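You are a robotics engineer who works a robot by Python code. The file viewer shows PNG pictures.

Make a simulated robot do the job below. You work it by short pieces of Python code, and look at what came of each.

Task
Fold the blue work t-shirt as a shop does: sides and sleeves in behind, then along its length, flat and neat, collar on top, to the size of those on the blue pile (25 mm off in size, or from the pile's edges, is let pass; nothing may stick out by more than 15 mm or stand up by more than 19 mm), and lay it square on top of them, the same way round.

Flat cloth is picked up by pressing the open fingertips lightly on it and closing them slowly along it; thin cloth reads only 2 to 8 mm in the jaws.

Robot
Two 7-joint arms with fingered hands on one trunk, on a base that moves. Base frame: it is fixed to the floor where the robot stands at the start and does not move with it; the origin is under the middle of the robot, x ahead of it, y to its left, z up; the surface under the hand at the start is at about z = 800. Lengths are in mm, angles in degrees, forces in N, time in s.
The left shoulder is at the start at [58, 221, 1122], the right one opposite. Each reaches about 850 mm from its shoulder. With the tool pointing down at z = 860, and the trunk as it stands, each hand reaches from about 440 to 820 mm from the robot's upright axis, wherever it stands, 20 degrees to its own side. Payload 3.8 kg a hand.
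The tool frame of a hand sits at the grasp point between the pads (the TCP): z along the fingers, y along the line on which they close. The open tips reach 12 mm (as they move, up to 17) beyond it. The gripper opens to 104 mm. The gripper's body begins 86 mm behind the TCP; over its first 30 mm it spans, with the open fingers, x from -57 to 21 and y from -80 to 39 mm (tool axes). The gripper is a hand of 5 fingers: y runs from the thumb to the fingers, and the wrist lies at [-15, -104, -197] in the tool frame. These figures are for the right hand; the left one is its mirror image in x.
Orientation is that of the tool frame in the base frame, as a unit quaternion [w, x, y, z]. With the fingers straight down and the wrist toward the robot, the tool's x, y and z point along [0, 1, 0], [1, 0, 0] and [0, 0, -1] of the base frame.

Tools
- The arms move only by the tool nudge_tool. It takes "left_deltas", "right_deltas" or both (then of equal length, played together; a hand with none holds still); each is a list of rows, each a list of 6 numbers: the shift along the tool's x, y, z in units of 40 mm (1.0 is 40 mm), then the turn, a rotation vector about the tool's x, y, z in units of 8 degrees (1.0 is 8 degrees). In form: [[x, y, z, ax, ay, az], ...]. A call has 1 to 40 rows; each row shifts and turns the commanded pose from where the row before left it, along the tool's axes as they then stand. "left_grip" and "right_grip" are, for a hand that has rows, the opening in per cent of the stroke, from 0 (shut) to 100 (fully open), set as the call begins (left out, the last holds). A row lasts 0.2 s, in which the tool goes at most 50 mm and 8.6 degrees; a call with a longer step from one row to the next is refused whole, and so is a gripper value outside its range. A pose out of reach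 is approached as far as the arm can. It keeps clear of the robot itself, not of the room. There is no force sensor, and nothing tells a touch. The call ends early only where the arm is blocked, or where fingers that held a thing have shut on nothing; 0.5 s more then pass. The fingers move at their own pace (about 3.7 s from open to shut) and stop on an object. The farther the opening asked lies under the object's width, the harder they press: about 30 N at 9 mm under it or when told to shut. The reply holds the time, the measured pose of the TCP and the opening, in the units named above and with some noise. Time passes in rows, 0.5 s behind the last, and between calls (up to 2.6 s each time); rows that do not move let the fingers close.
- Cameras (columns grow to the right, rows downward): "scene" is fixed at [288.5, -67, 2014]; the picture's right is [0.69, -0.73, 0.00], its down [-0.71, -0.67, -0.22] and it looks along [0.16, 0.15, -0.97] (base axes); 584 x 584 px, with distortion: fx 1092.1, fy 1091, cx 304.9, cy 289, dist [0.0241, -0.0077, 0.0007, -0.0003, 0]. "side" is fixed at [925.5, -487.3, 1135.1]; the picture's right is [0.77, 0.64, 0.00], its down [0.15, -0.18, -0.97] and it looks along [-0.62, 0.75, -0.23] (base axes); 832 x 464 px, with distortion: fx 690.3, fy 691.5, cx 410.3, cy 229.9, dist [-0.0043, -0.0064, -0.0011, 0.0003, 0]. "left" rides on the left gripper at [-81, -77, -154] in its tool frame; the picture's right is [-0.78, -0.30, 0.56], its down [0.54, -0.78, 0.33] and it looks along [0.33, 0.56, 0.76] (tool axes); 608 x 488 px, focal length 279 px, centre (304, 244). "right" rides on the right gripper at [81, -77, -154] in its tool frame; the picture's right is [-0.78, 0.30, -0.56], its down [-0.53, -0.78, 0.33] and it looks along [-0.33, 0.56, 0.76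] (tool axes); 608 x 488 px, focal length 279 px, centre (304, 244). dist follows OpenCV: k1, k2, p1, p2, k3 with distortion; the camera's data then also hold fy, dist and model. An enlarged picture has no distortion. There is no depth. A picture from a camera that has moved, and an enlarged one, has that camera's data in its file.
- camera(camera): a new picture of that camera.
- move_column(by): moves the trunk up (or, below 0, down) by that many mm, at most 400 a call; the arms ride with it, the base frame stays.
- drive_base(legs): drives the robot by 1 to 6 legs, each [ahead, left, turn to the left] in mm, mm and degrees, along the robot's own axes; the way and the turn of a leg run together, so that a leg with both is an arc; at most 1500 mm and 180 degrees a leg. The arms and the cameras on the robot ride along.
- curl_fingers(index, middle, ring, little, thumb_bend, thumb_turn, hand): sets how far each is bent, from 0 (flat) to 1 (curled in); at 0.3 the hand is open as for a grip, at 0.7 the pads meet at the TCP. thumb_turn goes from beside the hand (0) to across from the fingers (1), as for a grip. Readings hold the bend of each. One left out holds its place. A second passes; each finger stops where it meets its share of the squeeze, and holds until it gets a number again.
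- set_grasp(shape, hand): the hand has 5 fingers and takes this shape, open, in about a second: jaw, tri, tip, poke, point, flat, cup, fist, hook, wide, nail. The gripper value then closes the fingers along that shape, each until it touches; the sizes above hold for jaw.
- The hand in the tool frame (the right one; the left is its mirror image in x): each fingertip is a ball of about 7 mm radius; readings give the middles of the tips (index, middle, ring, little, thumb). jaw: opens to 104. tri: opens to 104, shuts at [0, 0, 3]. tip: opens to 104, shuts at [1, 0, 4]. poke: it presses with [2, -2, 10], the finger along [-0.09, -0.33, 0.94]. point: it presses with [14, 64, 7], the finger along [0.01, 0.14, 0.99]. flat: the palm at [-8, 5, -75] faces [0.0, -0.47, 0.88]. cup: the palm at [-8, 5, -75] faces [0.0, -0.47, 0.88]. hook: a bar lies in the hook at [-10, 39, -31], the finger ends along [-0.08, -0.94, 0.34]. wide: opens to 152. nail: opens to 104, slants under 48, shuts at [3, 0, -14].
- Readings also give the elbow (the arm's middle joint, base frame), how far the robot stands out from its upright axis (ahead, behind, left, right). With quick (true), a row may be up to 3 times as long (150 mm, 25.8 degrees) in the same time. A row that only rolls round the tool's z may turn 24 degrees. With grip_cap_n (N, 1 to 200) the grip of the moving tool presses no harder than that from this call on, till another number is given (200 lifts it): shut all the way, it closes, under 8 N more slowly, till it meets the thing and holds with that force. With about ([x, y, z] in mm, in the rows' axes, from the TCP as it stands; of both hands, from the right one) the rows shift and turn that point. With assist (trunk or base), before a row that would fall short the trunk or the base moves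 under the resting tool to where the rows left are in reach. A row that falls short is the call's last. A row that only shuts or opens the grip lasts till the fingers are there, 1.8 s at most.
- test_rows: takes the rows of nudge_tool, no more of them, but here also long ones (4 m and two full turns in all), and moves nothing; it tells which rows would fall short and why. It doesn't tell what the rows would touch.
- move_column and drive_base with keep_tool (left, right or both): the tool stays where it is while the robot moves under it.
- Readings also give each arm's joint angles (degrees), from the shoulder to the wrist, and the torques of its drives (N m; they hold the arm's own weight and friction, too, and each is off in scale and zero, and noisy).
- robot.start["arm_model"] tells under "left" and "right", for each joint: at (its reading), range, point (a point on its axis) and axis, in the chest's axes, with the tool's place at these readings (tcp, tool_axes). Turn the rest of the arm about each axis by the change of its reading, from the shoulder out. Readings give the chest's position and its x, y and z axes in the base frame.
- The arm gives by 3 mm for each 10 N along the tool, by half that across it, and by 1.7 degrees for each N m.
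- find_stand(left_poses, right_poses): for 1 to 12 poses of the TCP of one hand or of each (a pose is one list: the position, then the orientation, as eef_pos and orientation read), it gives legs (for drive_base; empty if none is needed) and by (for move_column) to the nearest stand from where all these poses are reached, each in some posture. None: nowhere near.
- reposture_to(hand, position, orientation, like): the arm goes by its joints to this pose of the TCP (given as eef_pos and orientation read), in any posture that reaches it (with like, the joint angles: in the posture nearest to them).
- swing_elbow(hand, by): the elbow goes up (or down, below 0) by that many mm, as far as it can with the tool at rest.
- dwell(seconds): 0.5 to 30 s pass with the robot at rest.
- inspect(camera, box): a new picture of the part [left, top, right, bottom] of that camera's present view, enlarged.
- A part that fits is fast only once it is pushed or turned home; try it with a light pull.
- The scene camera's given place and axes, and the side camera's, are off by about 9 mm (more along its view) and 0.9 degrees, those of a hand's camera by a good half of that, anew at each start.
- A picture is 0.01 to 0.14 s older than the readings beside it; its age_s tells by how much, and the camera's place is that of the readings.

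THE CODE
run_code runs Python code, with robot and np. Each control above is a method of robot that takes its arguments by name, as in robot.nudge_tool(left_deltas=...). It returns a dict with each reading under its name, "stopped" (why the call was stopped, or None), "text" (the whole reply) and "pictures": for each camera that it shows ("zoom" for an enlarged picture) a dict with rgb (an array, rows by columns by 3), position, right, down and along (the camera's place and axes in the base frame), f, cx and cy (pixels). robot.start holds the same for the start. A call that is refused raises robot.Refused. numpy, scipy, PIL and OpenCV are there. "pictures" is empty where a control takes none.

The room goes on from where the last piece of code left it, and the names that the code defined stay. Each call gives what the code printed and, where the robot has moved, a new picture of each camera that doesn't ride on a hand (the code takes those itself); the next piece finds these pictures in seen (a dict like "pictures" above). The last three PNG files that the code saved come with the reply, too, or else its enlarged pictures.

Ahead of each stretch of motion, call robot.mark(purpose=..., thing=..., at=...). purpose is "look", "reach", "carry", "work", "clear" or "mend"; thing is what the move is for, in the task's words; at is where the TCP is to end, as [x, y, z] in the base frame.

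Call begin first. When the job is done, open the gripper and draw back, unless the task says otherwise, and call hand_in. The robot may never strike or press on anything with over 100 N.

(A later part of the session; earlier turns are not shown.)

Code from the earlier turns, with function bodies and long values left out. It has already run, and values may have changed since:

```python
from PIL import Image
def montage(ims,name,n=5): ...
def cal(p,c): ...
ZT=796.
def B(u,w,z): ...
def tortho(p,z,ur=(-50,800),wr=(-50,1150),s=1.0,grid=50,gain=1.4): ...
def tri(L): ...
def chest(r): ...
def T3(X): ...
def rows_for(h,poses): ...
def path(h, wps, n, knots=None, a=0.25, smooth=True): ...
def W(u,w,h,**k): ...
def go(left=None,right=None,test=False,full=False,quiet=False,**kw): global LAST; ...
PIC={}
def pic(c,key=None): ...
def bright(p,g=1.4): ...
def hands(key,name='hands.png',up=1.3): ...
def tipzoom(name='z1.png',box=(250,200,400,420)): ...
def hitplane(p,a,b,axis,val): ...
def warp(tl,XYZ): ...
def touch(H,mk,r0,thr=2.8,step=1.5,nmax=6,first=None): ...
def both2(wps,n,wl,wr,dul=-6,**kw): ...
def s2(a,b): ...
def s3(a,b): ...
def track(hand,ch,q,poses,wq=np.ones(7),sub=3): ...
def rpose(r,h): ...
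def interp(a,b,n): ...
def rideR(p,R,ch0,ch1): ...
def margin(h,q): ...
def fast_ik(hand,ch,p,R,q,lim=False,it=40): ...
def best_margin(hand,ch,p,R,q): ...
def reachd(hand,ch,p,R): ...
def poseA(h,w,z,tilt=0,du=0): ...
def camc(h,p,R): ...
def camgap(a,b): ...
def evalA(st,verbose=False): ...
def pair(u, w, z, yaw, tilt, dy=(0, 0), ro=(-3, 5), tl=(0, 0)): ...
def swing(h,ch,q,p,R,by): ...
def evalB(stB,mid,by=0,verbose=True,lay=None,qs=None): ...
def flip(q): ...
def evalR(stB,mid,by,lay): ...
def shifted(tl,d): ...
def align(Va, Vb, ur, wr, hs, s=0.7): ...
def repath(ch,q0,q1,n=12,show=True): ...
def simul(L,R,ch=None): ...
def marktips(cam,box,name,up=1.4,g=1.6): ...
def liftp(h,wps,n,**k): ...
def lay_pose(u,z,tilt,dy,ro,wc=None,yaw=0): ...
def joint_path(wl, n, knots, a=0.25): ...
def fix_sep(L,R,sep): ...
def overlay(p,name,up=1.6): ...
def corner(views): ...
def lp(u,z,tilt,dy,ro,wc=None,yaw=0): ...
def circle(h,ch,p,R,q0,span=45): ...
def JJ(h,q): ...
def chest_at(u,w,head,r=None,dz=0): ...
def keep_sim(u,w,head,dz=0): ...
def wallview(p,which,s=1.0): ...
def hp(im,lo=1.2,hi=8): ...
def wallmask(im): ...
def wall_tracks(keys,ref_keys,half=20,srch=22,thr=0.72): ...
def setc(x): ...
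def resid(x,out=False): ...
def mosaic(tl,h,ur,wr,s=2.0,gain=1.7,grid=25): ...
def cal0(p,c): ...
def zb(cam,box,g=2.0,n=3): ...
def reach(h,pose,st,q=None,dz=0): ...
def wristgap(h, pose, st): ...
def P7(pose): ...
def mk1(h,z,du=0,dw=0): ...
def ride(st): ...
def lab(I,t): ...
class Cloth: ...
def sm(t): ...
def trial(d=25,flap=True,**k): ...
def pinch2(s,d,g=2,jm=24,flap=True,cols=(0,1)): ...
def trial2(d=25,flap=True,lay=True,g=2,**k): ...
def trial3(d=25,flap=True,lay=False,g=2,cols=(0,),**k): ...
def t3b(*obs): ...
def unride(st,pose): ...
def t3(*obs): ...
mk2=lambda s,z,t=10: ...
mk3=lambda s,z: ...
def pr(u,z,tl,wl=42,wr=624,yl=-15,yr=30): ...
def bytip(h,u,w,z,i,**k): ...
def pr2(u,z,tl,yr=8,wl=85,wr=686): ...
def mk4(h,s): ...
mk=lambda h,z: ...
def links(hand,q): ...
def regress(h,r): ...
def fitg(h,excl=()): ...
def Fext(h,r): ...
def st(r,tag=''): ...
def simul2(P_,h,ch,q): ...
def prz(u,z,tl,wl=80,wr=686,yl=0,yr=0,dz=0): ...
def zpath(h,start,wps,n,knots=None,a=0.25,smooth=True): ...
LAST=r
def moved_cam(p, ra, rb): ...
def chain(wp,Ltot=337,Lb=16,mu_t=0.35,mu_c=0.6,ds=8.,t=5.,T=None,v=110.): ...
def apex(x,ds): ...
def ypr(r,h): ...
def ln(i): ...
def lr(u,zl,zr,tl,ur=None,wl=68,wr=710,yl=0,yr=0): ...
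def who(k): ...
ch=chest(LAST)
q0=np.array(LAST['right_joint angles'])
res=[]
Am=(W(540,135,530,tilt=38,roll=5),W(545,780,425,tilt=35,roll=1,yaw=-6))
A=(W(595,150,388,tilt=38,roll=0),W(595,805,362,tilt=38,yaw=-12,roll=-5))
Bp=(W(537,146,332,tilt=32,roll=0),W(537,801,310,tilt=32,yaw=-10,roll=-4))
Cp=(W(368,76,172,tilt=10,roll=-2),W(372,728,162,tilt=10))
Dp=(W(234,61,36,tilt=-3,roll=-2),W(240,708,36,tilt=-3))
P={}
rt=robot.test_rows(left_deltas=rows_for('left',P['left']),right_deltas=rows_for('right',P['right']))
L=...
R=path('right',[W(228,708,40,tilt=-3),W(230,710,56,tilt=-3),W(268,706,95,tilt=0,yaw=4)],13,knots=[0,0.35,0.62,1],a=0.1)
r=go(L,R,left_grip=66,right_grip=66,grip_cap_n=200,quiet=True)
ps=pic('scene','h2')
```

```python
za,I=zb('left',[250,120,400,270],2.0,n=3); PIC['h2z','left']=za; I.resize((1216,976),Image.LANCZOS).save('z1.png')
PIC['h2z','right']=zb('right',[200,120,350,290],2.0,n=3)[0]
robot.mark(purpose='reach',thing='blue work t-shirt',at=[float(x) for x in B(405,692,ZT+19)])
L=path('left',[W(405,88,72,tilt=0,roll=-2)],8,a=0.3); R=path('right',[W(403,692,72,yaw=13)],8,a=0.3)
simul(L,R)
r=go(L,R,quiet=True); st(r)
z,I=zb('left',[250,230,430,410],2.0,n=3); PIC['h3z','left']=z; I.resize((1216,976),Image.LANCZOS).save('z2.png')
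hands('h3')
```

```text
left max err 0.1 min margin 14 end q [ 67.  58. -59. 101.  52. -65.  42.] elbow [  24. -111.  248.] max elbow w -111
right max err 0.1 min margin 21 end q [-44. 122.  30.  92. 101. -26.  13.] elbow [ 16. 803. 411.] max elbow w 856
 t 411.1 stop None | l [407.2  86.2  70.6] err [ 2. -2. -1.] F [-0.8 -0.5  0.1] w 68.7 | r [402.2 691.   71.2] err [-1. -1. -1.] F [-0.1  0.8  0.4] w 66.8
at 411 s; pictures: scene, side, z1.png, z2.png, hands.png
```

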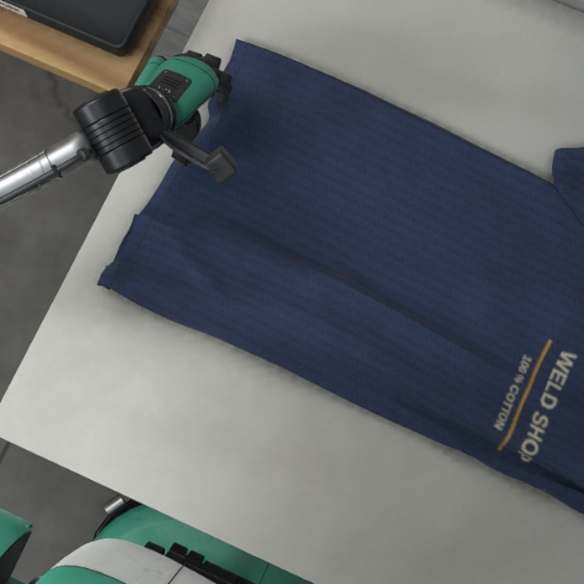

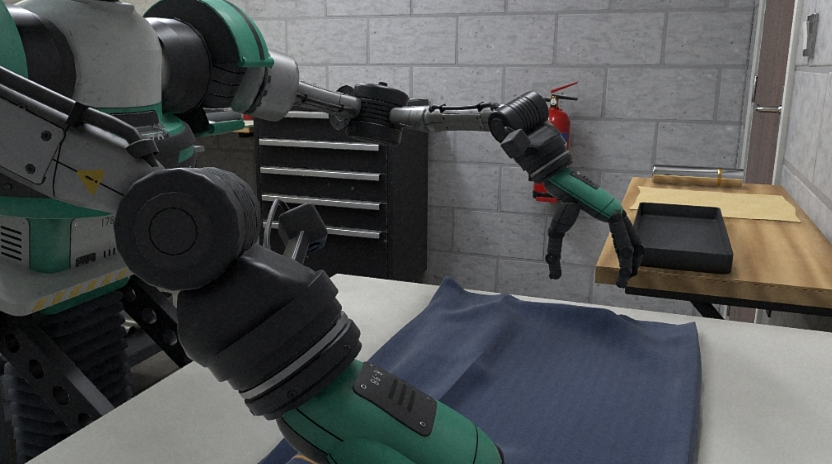

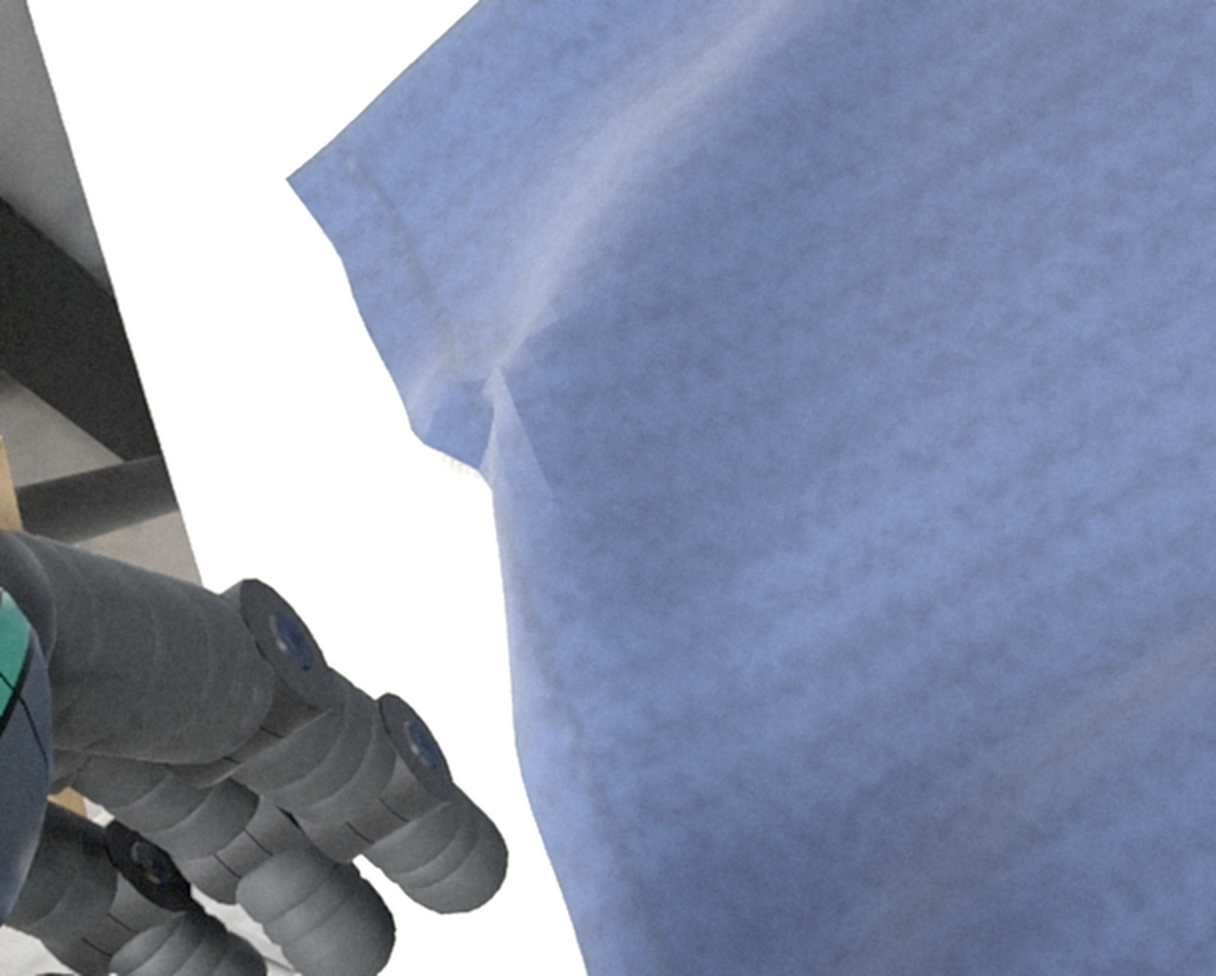

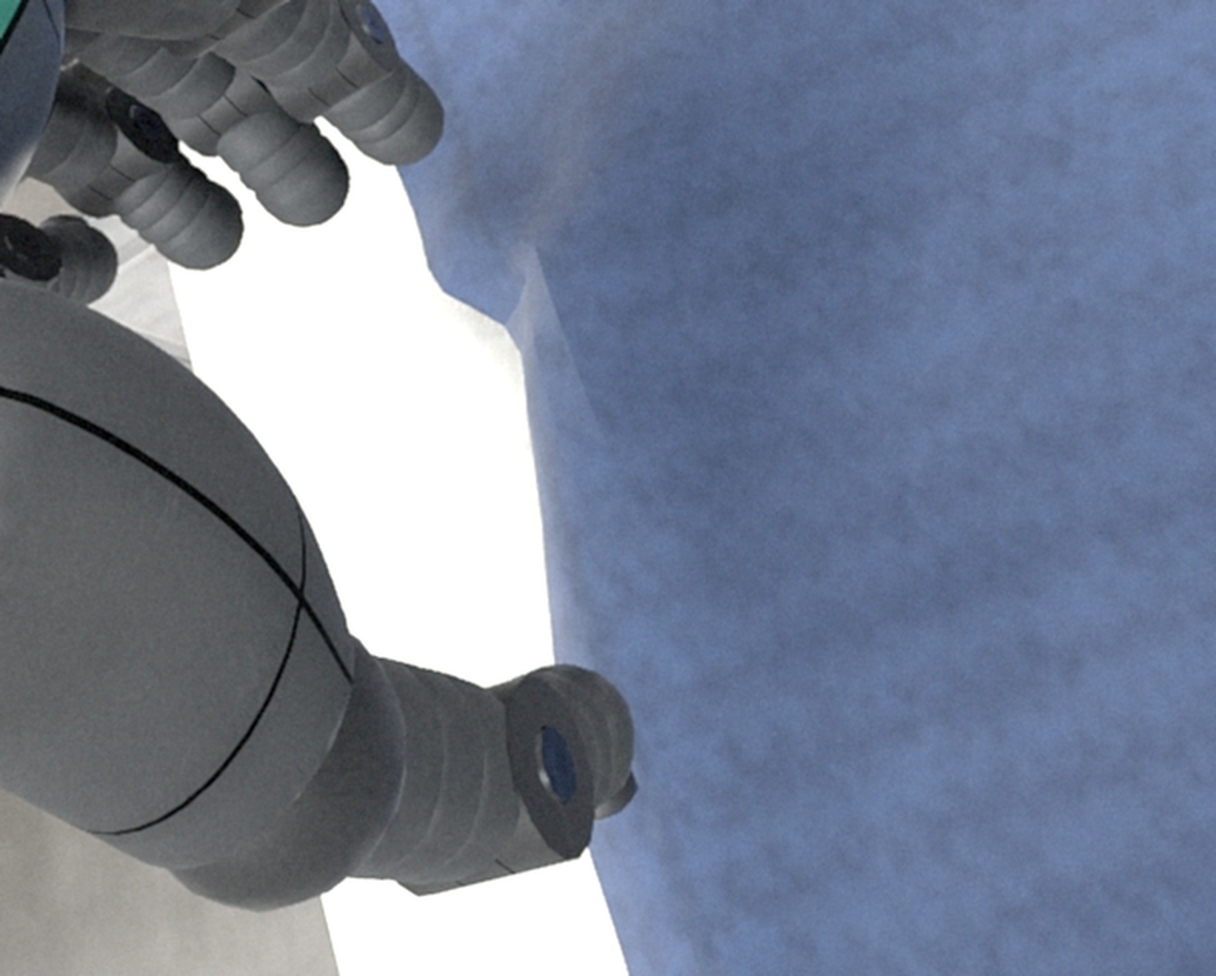

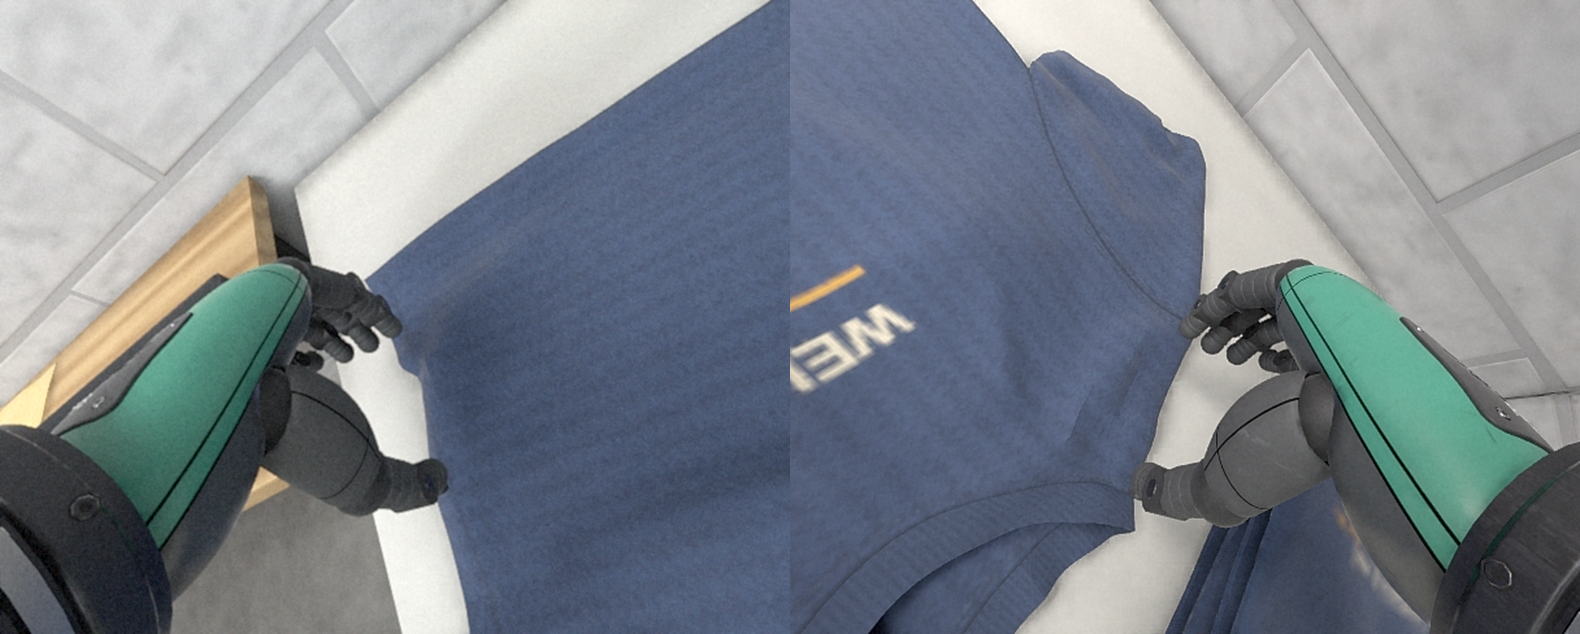

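```python
p2,p3=cal(PIC['h2','right'],'right'),cal(PIC['h3','right'],'right')
def hp_(a): return (a[0]-790)/1.3,a[1]/1.3
for k,a,b in [('collar tip',(1189,349),(1134,531)),('armpit',(1058,24),(1030,68)),('line end',(996,174),(863,269)),('W',(1032,212),(914,325))]:
    X,e=tri([(p2,*hp_(a)),(p3,*hp_(b))]); print(k,T3(X),np.round(e,1))
l2,l3=cal(PIC['h2','left'],'left'),cal(PIC['h3','left'],'left')
for k,a,b in [('hem corner',(360,191),(366,279))]:
    X,e=tri([(l2,a[0]/1.3,a[1]/1.3),(l3,b[0]/1.3,b[1]/1.3)]); print(k,T3(X),np.round(e,1))
za,zc=cal(PIC['h2z','left'],'left'),cal(PIC['h3z','left'],'left')
for k,a,b in [('notch a',(416,433),(440,289)),('notch b',(480,469),(505,325)),('apex',(498,370),(533,248))]:
    X,e=tri([(za,a[0]/2,a[1]/2),(zc,b[0]/2,b[1]/2)]); print(k,T3(X),np.round(e,1))
montage([tortho(l3,ZT+10,ur=(300,580),wr=(0,280),s=2.6,gain=1.8,grid=20),tortho(p3,ZT+12,ur=(300,580),wr=(520,800),s=2.6,gain=1.8,grid=20)],'o1.png',2)
```

```text
collar tip [353.8 739.3   9.1] [0.3 0.3]
armpit [532.8 476.1  28.4] [1.5 1.5]
line end [361.  542.8  22.1] [1.1 1.1]
W [358.4 575.3  16.8] [0.9 0.9]
hem corner [542.9  63.7  13. ] [0.4 0.4]
notch a [448.   68.4  18.2] [0.2 0.2]
notch b [441.   73.5   7.8] [0.3 0.3]
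apex [442.5  89.   24. ] [0.2 0.2]
at 411 s; pictures: o1.png
```

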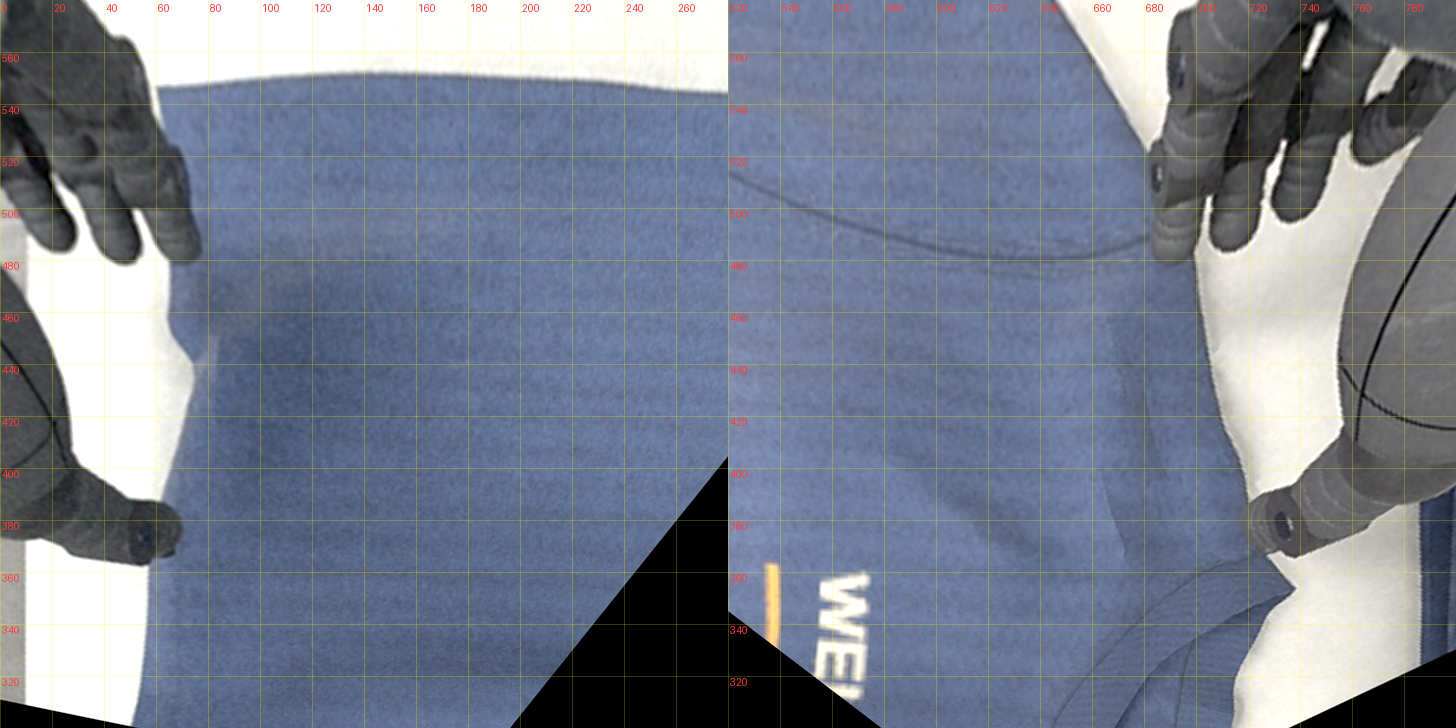

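```python
def mkf(h,z): return W(431,94,z,roll=-2) if h=='left' else W(414,692,z,yaw=13)
def press(H,mk,thr=2.2,step=1.3,nmax=6,first=5,zmin=15.5,base=None):
    done={h:False for h in H}
    for i in range(nmax):
        a={}
        for h in H:
            if not done[h] and H[h]-step>=zmin:
                if i: H[h]-=step
                a[h]=path(h,[mk(h,H[h])],first,a=0.3) if (i==0 and first) else [mk(h,H[h])]
        if not a: break
        r=go(quiet=True,**a)
        print(i,*[f"| {h} cmd {H[h]:.1f} {T3(np.array(r[h+'_eef_pos']))} F {Fext(h,r)} w {r[h+'_gripper_width']}" for h in H])
        for h in a:
            if Fext(h,r)[2]-(base[h] if base else 0)>thr: done[h]=True
    return r
base={h:Fext(h,LAST)[2] for h in ('left','right')}; print(base)
H={'left':21,'right':20.5}
r=press(H,mkf,base={'left':-0.3,'right':-0.2})
tipzoom('z1.png',box=(240,220,440,420))
```

```text
{'left': np.float64(0.1), 'right': np.float64(0.4)}
0 | left cmd 21.0 [432.8  92.6  19.3] F [-0.  -0.3 -0.2] w 68.7 | right cmd 20.5 [414.  691.3  21.7] F [-0.1  0.8  3.4] w 66.6
1 | left cmd 19.7 [433.5  92.7  18.6] F [-0.2 -0.5  1.6] w 68.9 | right cmd 20.5 [413.8 691.2  22.1] F [0.5 1.  3.4] w 67.1
2 | left cmd 18.4 [434.   92.6  18.1] F [-1.2 -0.5  3.4] w 68.7 | right cmd 20.5 [413.6 691.4  21.9] F [0.4 0.6 2.9] w 67.6
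at 415 s; pictures: scene, side, z1.png
```

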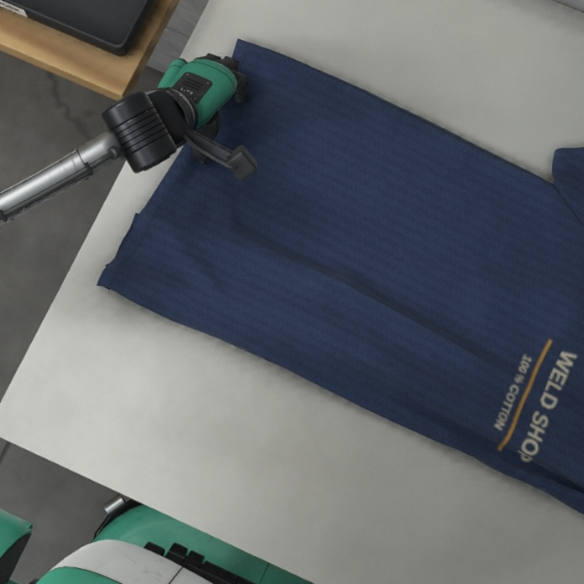

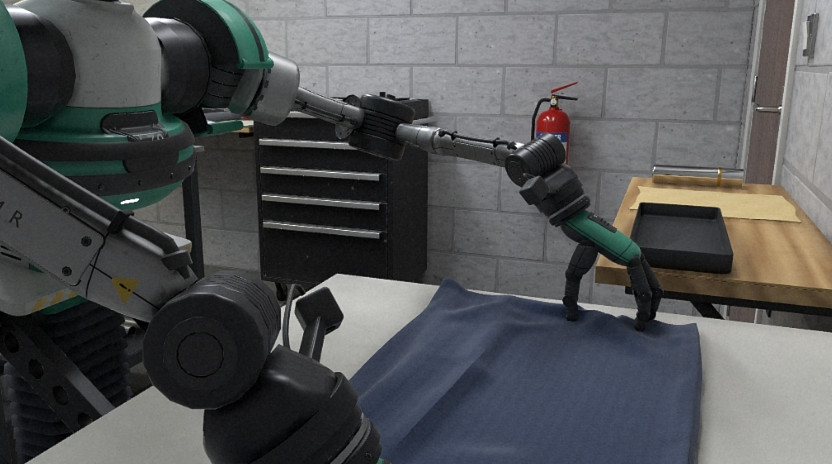

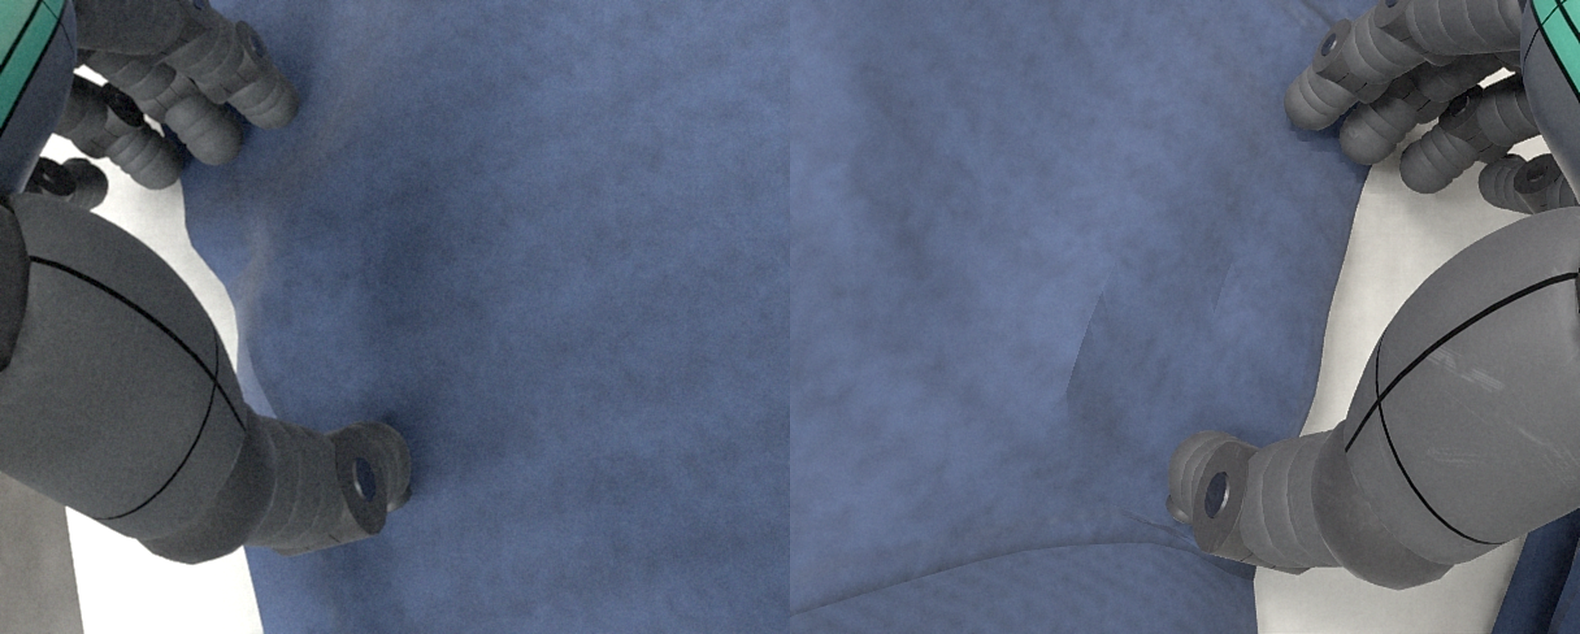

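```python
r=go([mkf('left',H['left']+0.3)]*13,[mkf('right',H['right']+0.2)]*13,left_grip=0,right_grip=0,quiet=True); st(r); print(r['left_fingertips'],r['right_fingertips'])
L=path('left',[W(420,92,62,roll=-2)],4,a=0.4); R=path('right',[W(405,696,62,yaw=10)],4,a=0.4)
r=go(L,R,quiet=True); st(r); print(r['left_fingertips'],r['right_fingertips'])
hands('h4'); tipzoom('z1.png',box=(240,220,440,420))
```

```text
t 420.5 stop None | l [434.1  93.1  18.1] err [ 3. -1. -1.] F [-0.   0.5  2.8] w 0.0 | r [413.4 691.4  21.8] err [-1. -1.  1.] F [0.2 0.4 2.6] w 0.0
[[-6.1, 3.8, 5.0], [8.4, 3.7, 3.6], [27.9, -0.7, -0.1], [42.6, 0.3, -11.7], [0.1, -11.7, 2.8]] [[4.8, 4.1, 3.7], [-10.1, 3.0, 4.0], [-27.0, -0.7, 0.0], [-42.6, 38.1, -11.0], [1.0, -11.1, 3.2]]
 t 421.8 stop None | l [422.4  90.7  60.1] err [ 2. -1. -2.] F [-0.5  0.   0.2] w 0.0 | r [404.8 696.   61.4] err [-0.  0. -1.] F [ 1.2 -0.1 -1.2] w 0.0
[[-6.1, 3.8, 5.0], [8.4, 3.7, 3.6], [27.9, -0.7, -0.1], [42.6, 0.3, -11.7], [0.1, -11.7, 2.8]] [[5.5, 3.6, 5.4], [-9.4, 4.4, 3.4], [-27.0, -0.7, 0.0], [-42.6, 38.1, -11.0], [-0.4, -11.1, 2.3]]
at 422 s; pictures: scene, side, hands.png, z1.png
```

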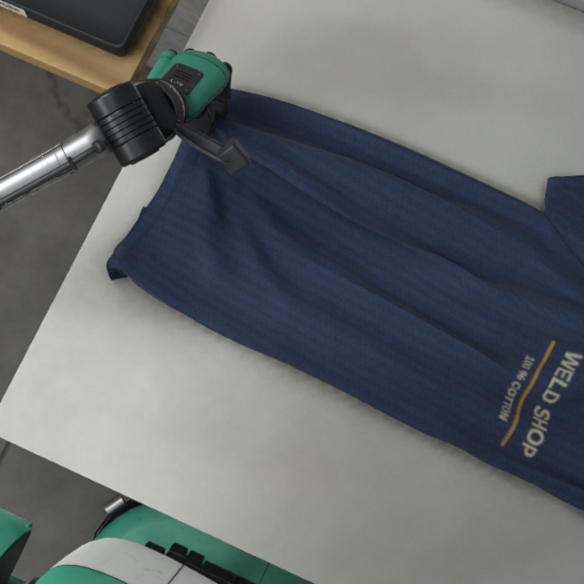

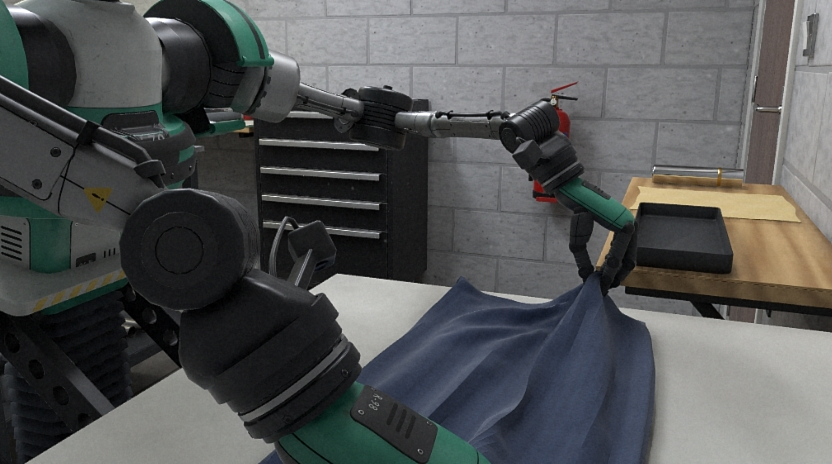

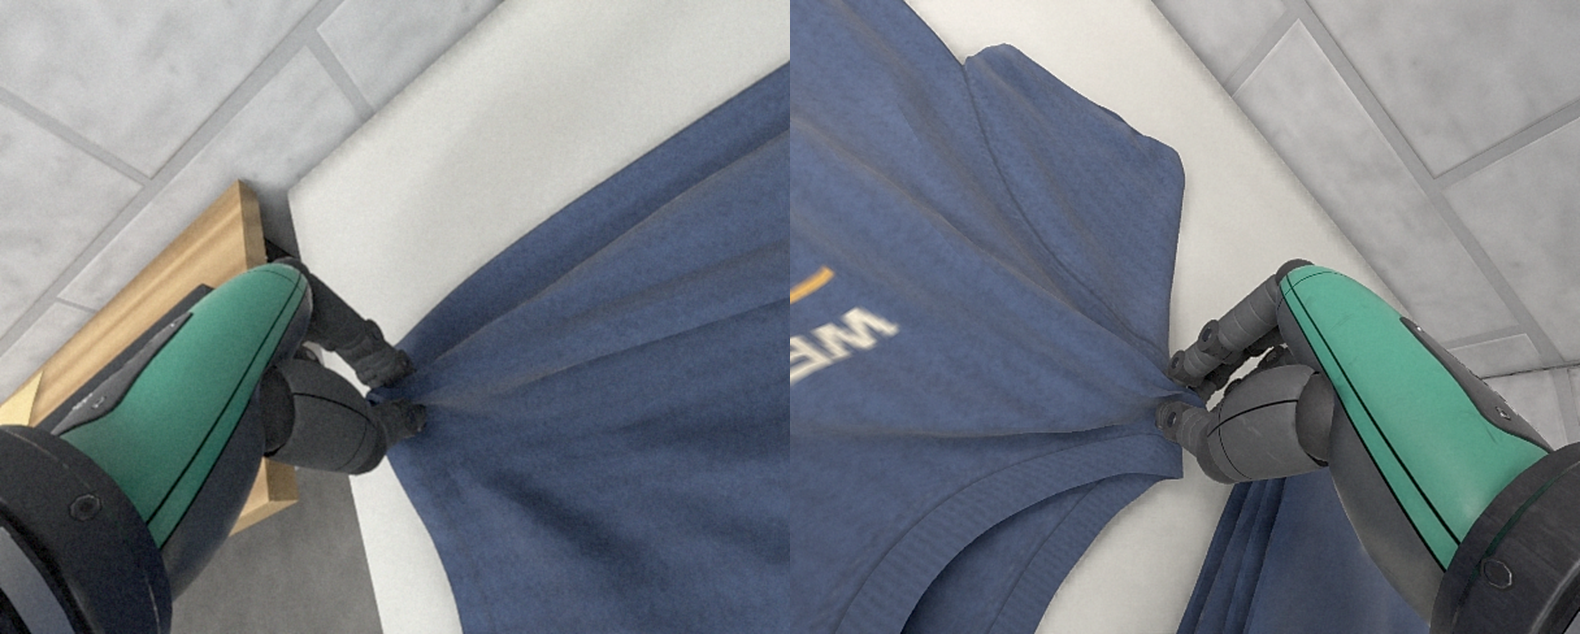

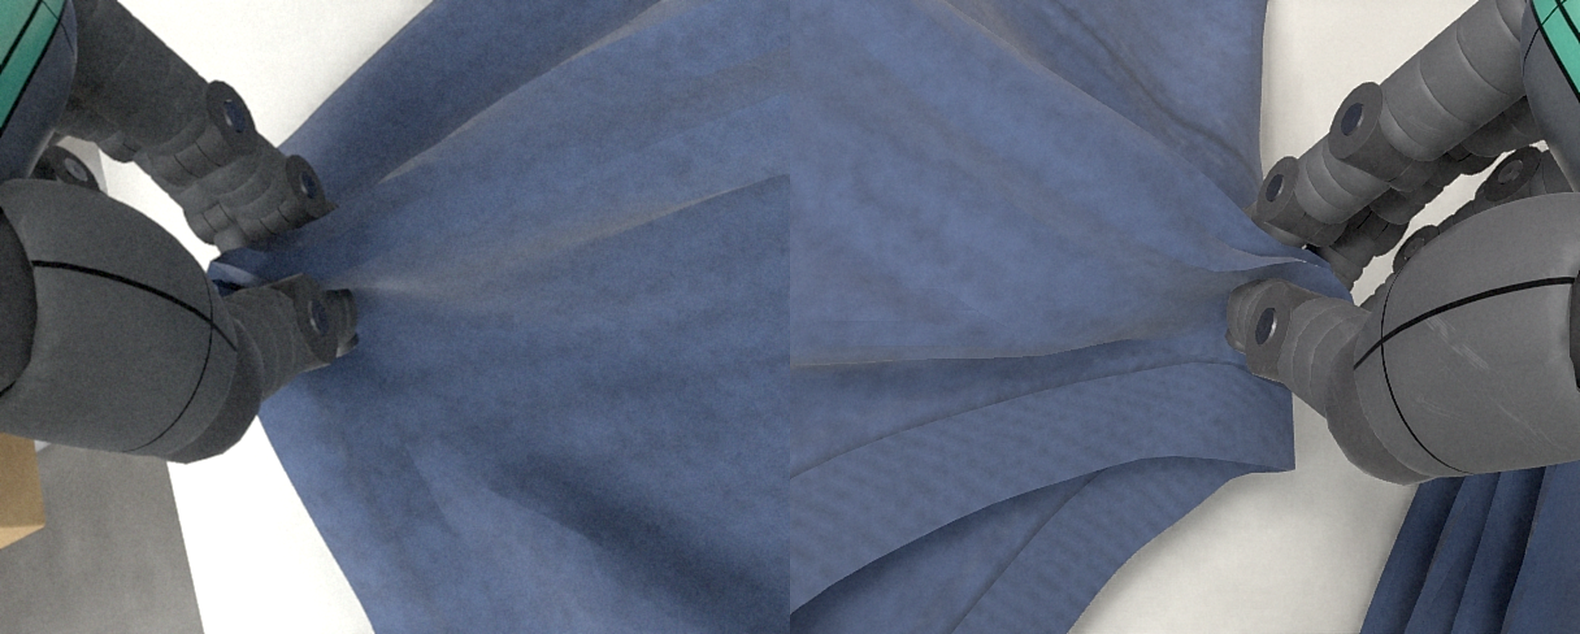

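```python
SP=626
def fr(u,wr,z,tl,yr=6,sp=SP,dz=0): return W(u,wr-sp,z+dz,tilt=tl,roll=-2),W(u,wr,z,tilt=tl,yaw=yr)
M0=fr(335,722,220,4); T0=fr(315,775,490,12); RV=fr(208,785,368,0); B1=fr(262,780,320,0); C1=fr(415,718,172,6); D1=fr(545,700,36,12,sp=620)
P={}
for i,h in enumerate(('left','right')):
    P[h]=path(h,[M0[i],T0[i]],18,a=0.2)+zpath(h,T0[i],[RV[i]],8,a=0.3)+zpath(h,RV[i],[B1[i],C1[i],D1[i]],24,knots=[0,0.15,0.61,1],a=0.12)
print([round(float(np.linalg.norm(a[0]-b[0]))) for a,b in zip(P['left'],P['right'])])
o=simul(P['left'],P['right'])
for h in o: print(h,[(round(x[1]),x[0].round().astype(int).tolist(),x[2].round().astype(int).tolist()) for x in o[h][::6]])
rt=robot.test_rows(left_deltas=rows_for('left',P['left'][:40]),right_deltas=rows_for('right',P['right'][:40])); print(rt['text'][:300])
```

```text
[605, 608, 613, 617, 621, 624, 626, 627, 628, 629, 630, 630, 630, 629, 628, 627, 626, 626, 626, 626, 626, 626, 626, 626, 626, 626, 626, 626, 626, 626, 626, 626, 626, 626, 627, 627, 627, 627, 627, 626, 626, 625, 625, 624, 623, 623, 622, 621, 620, 620]
left max err 0.3 min margin 10 end q [ 80.  41. -79.  66.  51. -39.  39.] elbow [ 94. -48. 257.] max elbow w -48
right max err 56.0 min margin 11 end q [-55. 134.  28.  78.  55.  -6.  70.] elbow [ 68. 766. 398.] max elbow w 856
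left [(0, [69, 56, -62, 98, 52, -64, 42], [33, -106, 249]), (0, [77, 69, -53, 120, 62, -78, 48], [-10, -142, 299]), (0, [98, 55, -47, 112, 69, -99, 46], [50, -106, 346]), (0, [119, 47, -54, 100, 74, -105, 46], [66, -75, 417]), (0, [114, 61, -57, 125, 89, -105, 62], [18, -122, 387]), (0, [106, 63, -64, 123, 78, -94, 58], [20, -126, 360]), (0, [95, 65, -71, 114, 65, -76, 49], [16, -130, 328]), (0, [86, 58, -76, 95, 55, -57, 45], [44, -109, 296]), (0, [80, 42, -79, 67, 51, -40, 39], [92, -52, 258])]
right [(0, [-43, 123, 28, 93, 96, -25, 21], [16, 802, 413]), (0, [-4, 101, 19, 110, 88, -53, 21], [-92, 849, 386]), (0, [7, 106, 29, 97, 103, -68, 10], [-104, 841, 423]), (0, [6, 116, 36, 82, 114, -74, 2], [-102, 819, 472]), (0, [26, 85, 31, 106, 92, -100, 9], [-106, 856, 325]), (0, [21, 88, 21, 105, 90, -84, 9], [-107, 856, 334]), (0, [-9, 110, 19, 101, 99, -46, 16], [-73, 835, 427]), (0, [-39, 127, 27, 87, 101, -22, 21], [24, 789, 433]), (51, [-55, 134, 29, 78, 62, -6, 62], [68, 766, 399])]
every row is in reach
left fingertips at the last pose, as now bent (base frame): [[560.0, 319.0, 968.0], [554.0, 332.0, 968.0], [545.0, 349.0, 971.0], [539.0, 364.0, 983.0], [543.0, 319.0, 968.0]]
right fingertips at the last pose, as now bent (base frame): [[756.0, -263.0, 969.0], [762.0, -278.0,
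at 422 s; pictures: scene, side
```

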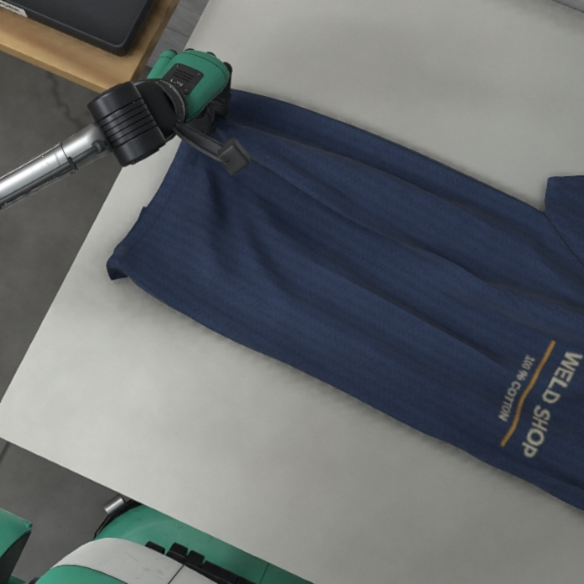

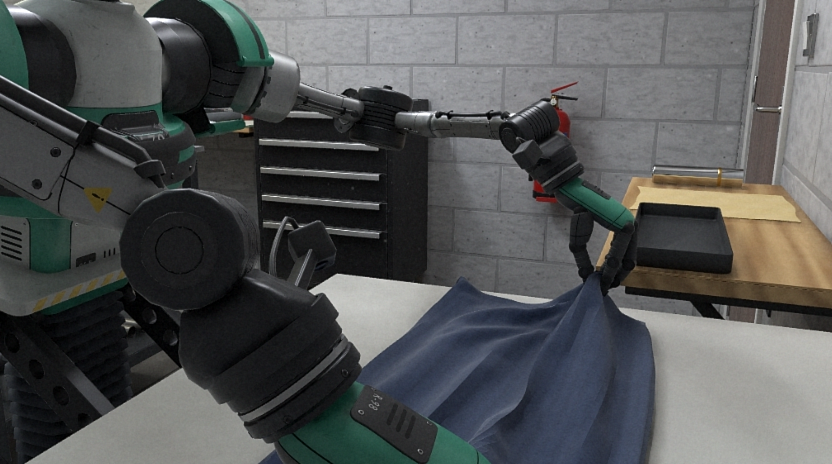

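```python
ch=chest(LAST)
for idx in (17,25):
    qi=o['right'][idx][0]; c_,e=circle('right',ch,*P['right'][idx],qi,span=70)
    print(idx,qi.round()); 
    for q,el in c_[::7]: print('   ',q.round().astype(int),(T3(el) if el[2]>700 else el).round())
    for by in (-100,-160,-240):
        q=swing('right',ch,qi,*P['right'][idx],by); print(by,q.round()); simul2(P['right'][idx+1:],'right',ch,q)
```

```text
17 [  5. 117.  36.  80. 114. -73.   2.]
    [ 16 146  -6  80 159 -55 -19] [-134.  732.  571.]
    [ 16 134   7  80 140 -60  -9] [-130.  771.  538.]
    [ 12 123  23  80 124 -67  -1] [-114.  802.  501.]
    [  1 115  42  80 111 -75   3] [-92. 820. 468.]
    [-13 111  63  80 103 -81   5] [-72. 828. 444.]
    [-29 109  84  80  96 -86   5] [-54. 830. 425.]
    [-45 110 106  80  90 -91   6] [-36. 830. 409.]
    [-61 113 127  80  82 -97   5] [-14. 825. 392.]
-100 [-64. 114. 131.  80.  80. -98.   5.]
right max err 35.1 min margin 2 end q [-64. 133.  40.  71.  81.  -9.  38.] elbow end [ 76. 765. 369.] elbow w range 764 857
-160 [-64. 114. 131.  80.  80. -98.   5.]
right max err 35.1 min margin 2 end q [-64. 133.  40.  71.  81.  -9.  38.] elbow end [ 76. 765. 369.] elbow w range 764 857
-240 [-64. 114. 131.  80.  80. -98.   5.]
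right max err 35.1 min margin 2 end q [-64. 133.  40.  71.  81.  -9.  38.] elbow end [ 76. 765. 369.] elbow w range 764 857
25 [  26.   82.   32.  107.   90. -103.    9.]
    [  50   70   18  107   79 -115    8] [-53. 842. 278.]
    [  32   81   28  107   89 -104    9] [-97. 855. 310.]
    [  11   84   45  107   92 -100    9] [-113.  857.  324.]
    [ -9  86  64 107  94 -98   9] [-121.  858.  330.]
    [-29  86  84 107  95 -97   9] [-126.  858.  336.]
    [-50  86 103 107  96 -96   9] [-130.  858.  340.]
-100 [  49.   71.   18.  107.   80. -114.    8.]
right max err 0.1 min margin 2 end q [ 58.  31. -21.  56.  44. -50. -10.] elbow end [ 77. 703. 181.] elbow w range 703 843
-160 [  49.   71.   18.  107.   80. -114.    8.]
right max err 0.1 min margin 2 end q [ 58.  31. -21.  56.  44. -50. -10.] elbow end [ 77. 703. 181.] elbow w range 703 843
-240 [  49.   71.   18.  107.   80. -114.    8.]
right max err 0.1 min margin 2 end q [ 58.  31. -21.  56.  44. -50. -10.] elbow end [ 77. 703. 181.] elbow w range 703 843
at 422 s; pictures: none, as the robot has not moved
```

```python
T0=(W(315,775-SP,490,tilt=12,roll=-2),W(315,775,490,tilt=18,yaw=6))
P={h:path(h,[M0[i],T0[i]],18,a=0.2) for i,h in enumerate(('left','right'))}
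robot.mark(purpose='work',thing='blue work t-shirt',at=[float(x) for x in B(545,700,ZT+34)])
r=go(P['left'],P['right'],quiet=True); st(r); print(r['left_fingertips'],r['right_fingertips'],r['right_joint angles'])
hands('h5'); pd=pic('side','h5'); bright(pd,2.4).resize((1248,696),Image.LANCZOS).save('s1.png')
```

```text
t 426.9 stop None | l [316.5 148.7 488.3] err [ 2. -0. -2.] F [-0.1  0.6 -0.1] w 0.0 | r [315.3 774.2 489.3] err [ 0. -1. -1.] F [ 0.8 -0.9 -1. ] w 0.0
[[-6.1, 3.8, 5.0], [8.4, 3.7, 3.6], [27.9, -0.7, -0.1], [42.6, 0.3, -11.7], [0.1, -11.7, 2.8]] [[6.9, 4.0, 5.3], [-10.2, 2.8, 3.5], [-27.0, -0.7, 0.0], [-42.6, 38.1, -11.0], [1.4, -9.4, 2.1]] [9.3, 111.6, 35.0, 86.6, 109.8, -68.7, 4.2]
at 427 s; pictures: scene, side, hands.png, s1.png
```

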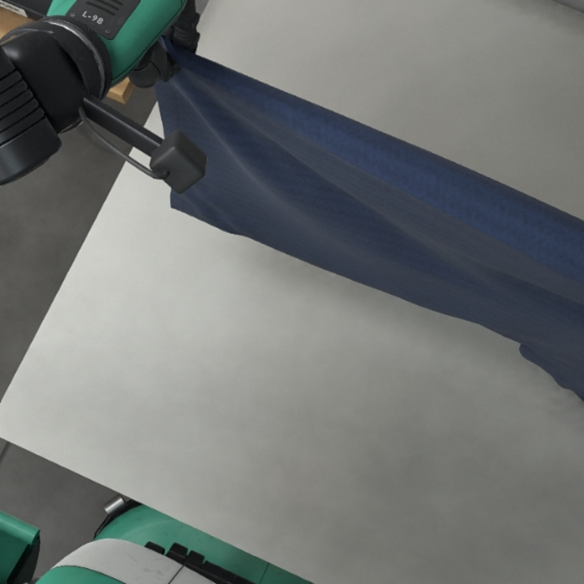

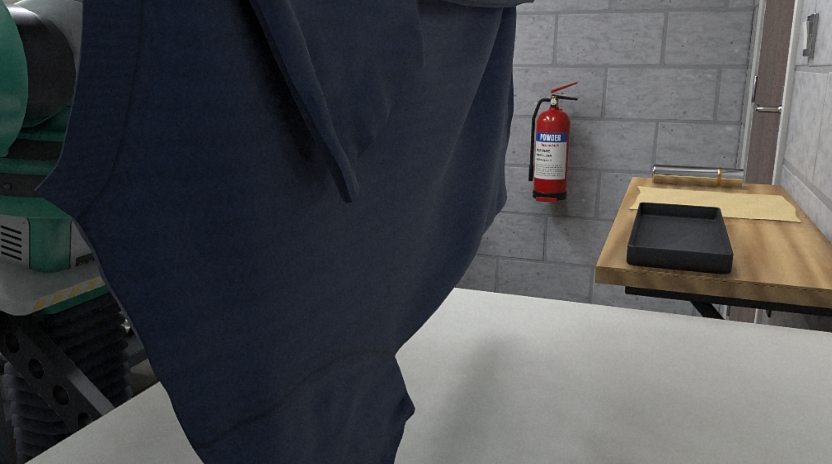

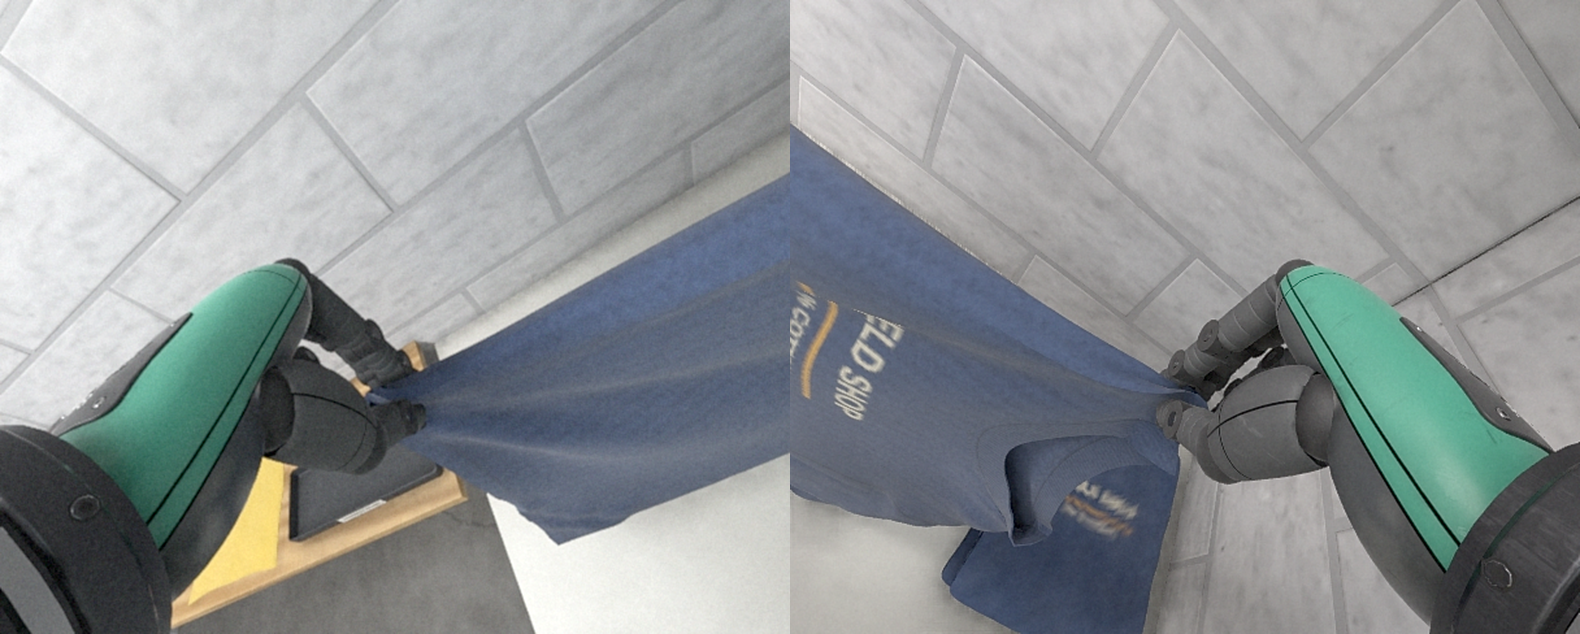

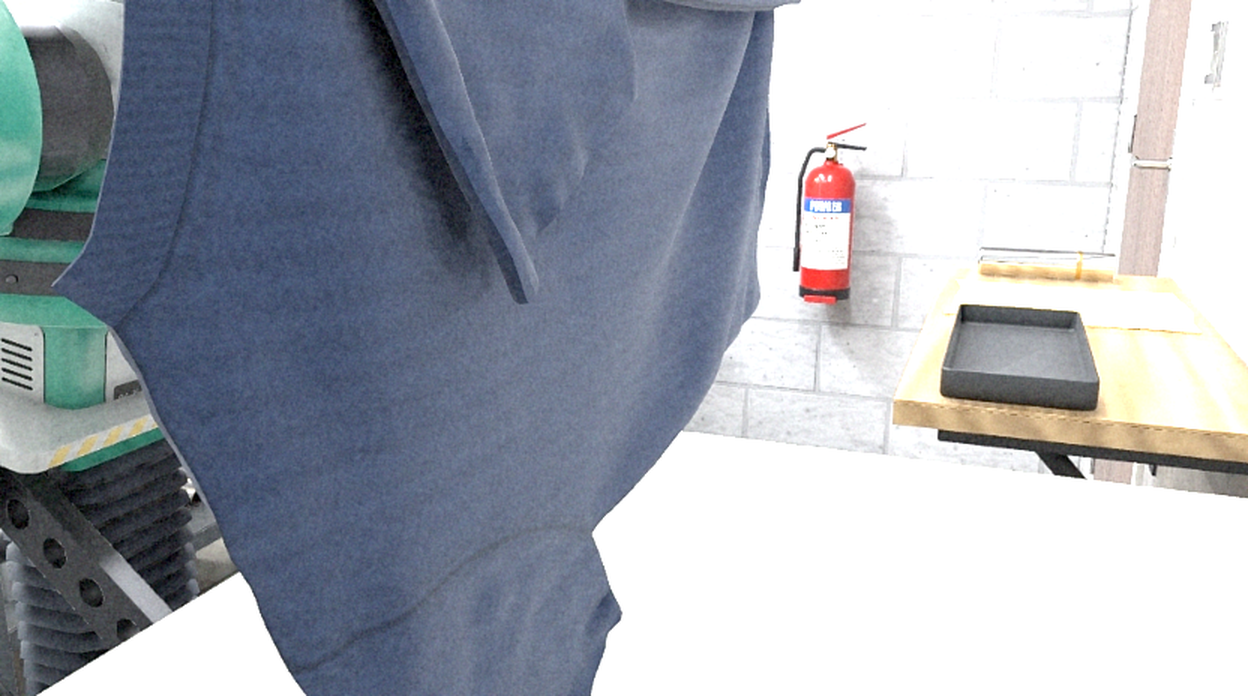

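```python
ps=pic('scene','h5'); sc,sd=cal(ps,'scene'),cal(PIC['h5','side'],'side'); lc,rc=cal(PIC['h5','left'],'left'),cal(PIC['h5','right'],'right')
for k,L_ in [('hem corner',[(sc,171,207),(lc,558/1.3,545/1.3)]),('hem corner',[(sc,171,207),(sd,506,206)]),('armpit',[(sc,520,345),(sd,395,355)]),('near tip',[(sd,36,191),(rc,(1013-790)/1.3,545/1.3)])]:
    X,e=tri(L_); print(k,T3(X),np.round(e,1))
for nm,px in [('S near',(198,448)),('far sleeve tip',(350,200)),('far hem corner',(533,2))]:
    print(nm,[hitplane(sd,*px,'u',u_).round() for u_ in (290,320,350)])
print('line near end',[hitplane(rc,(805-790)/1.3,398/1.3,'u',u_).round() for u_ in (300,315,330)],'far end',[hitplane(rc,(835-790)/1.3,303/1.3,'u',u_).round() for u_ in (300,315,330)])
bright(ps,2.0).resize((1168,1168),Image.LANCZOS).save('s2.png')
```

```text
hem corner [291.2 109.2 132.3] [0.8 0.8]
hem corner [295.1 112.3 155.4] [9.6 9.6]
armpit [310.1 501.4 112.8] [1.8 1.8]
near tip [281.9 784.4 292. ] [4. 4.]
S near [array([290., 721., 149.]), array([320., 757., 176.]), array([350., 793., 202.])]
far sleeve tip [array([290., 540., 244.]), array([320., 602., 257.]), array([350., 663., 271.])]
far hem corner [array([290., -79., 425.]), array([320.,  70., 413.]), array([350., 218., 401.])]
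line near end [array([300., 608., 297.]), array([315., 595., 253.]), array([330., 582., 210.])] far end [array([300., 616., 417.]), array([315., 604., 389.]), array([330., 592., 362.])]
at 427 s; pictures: s2.png
```

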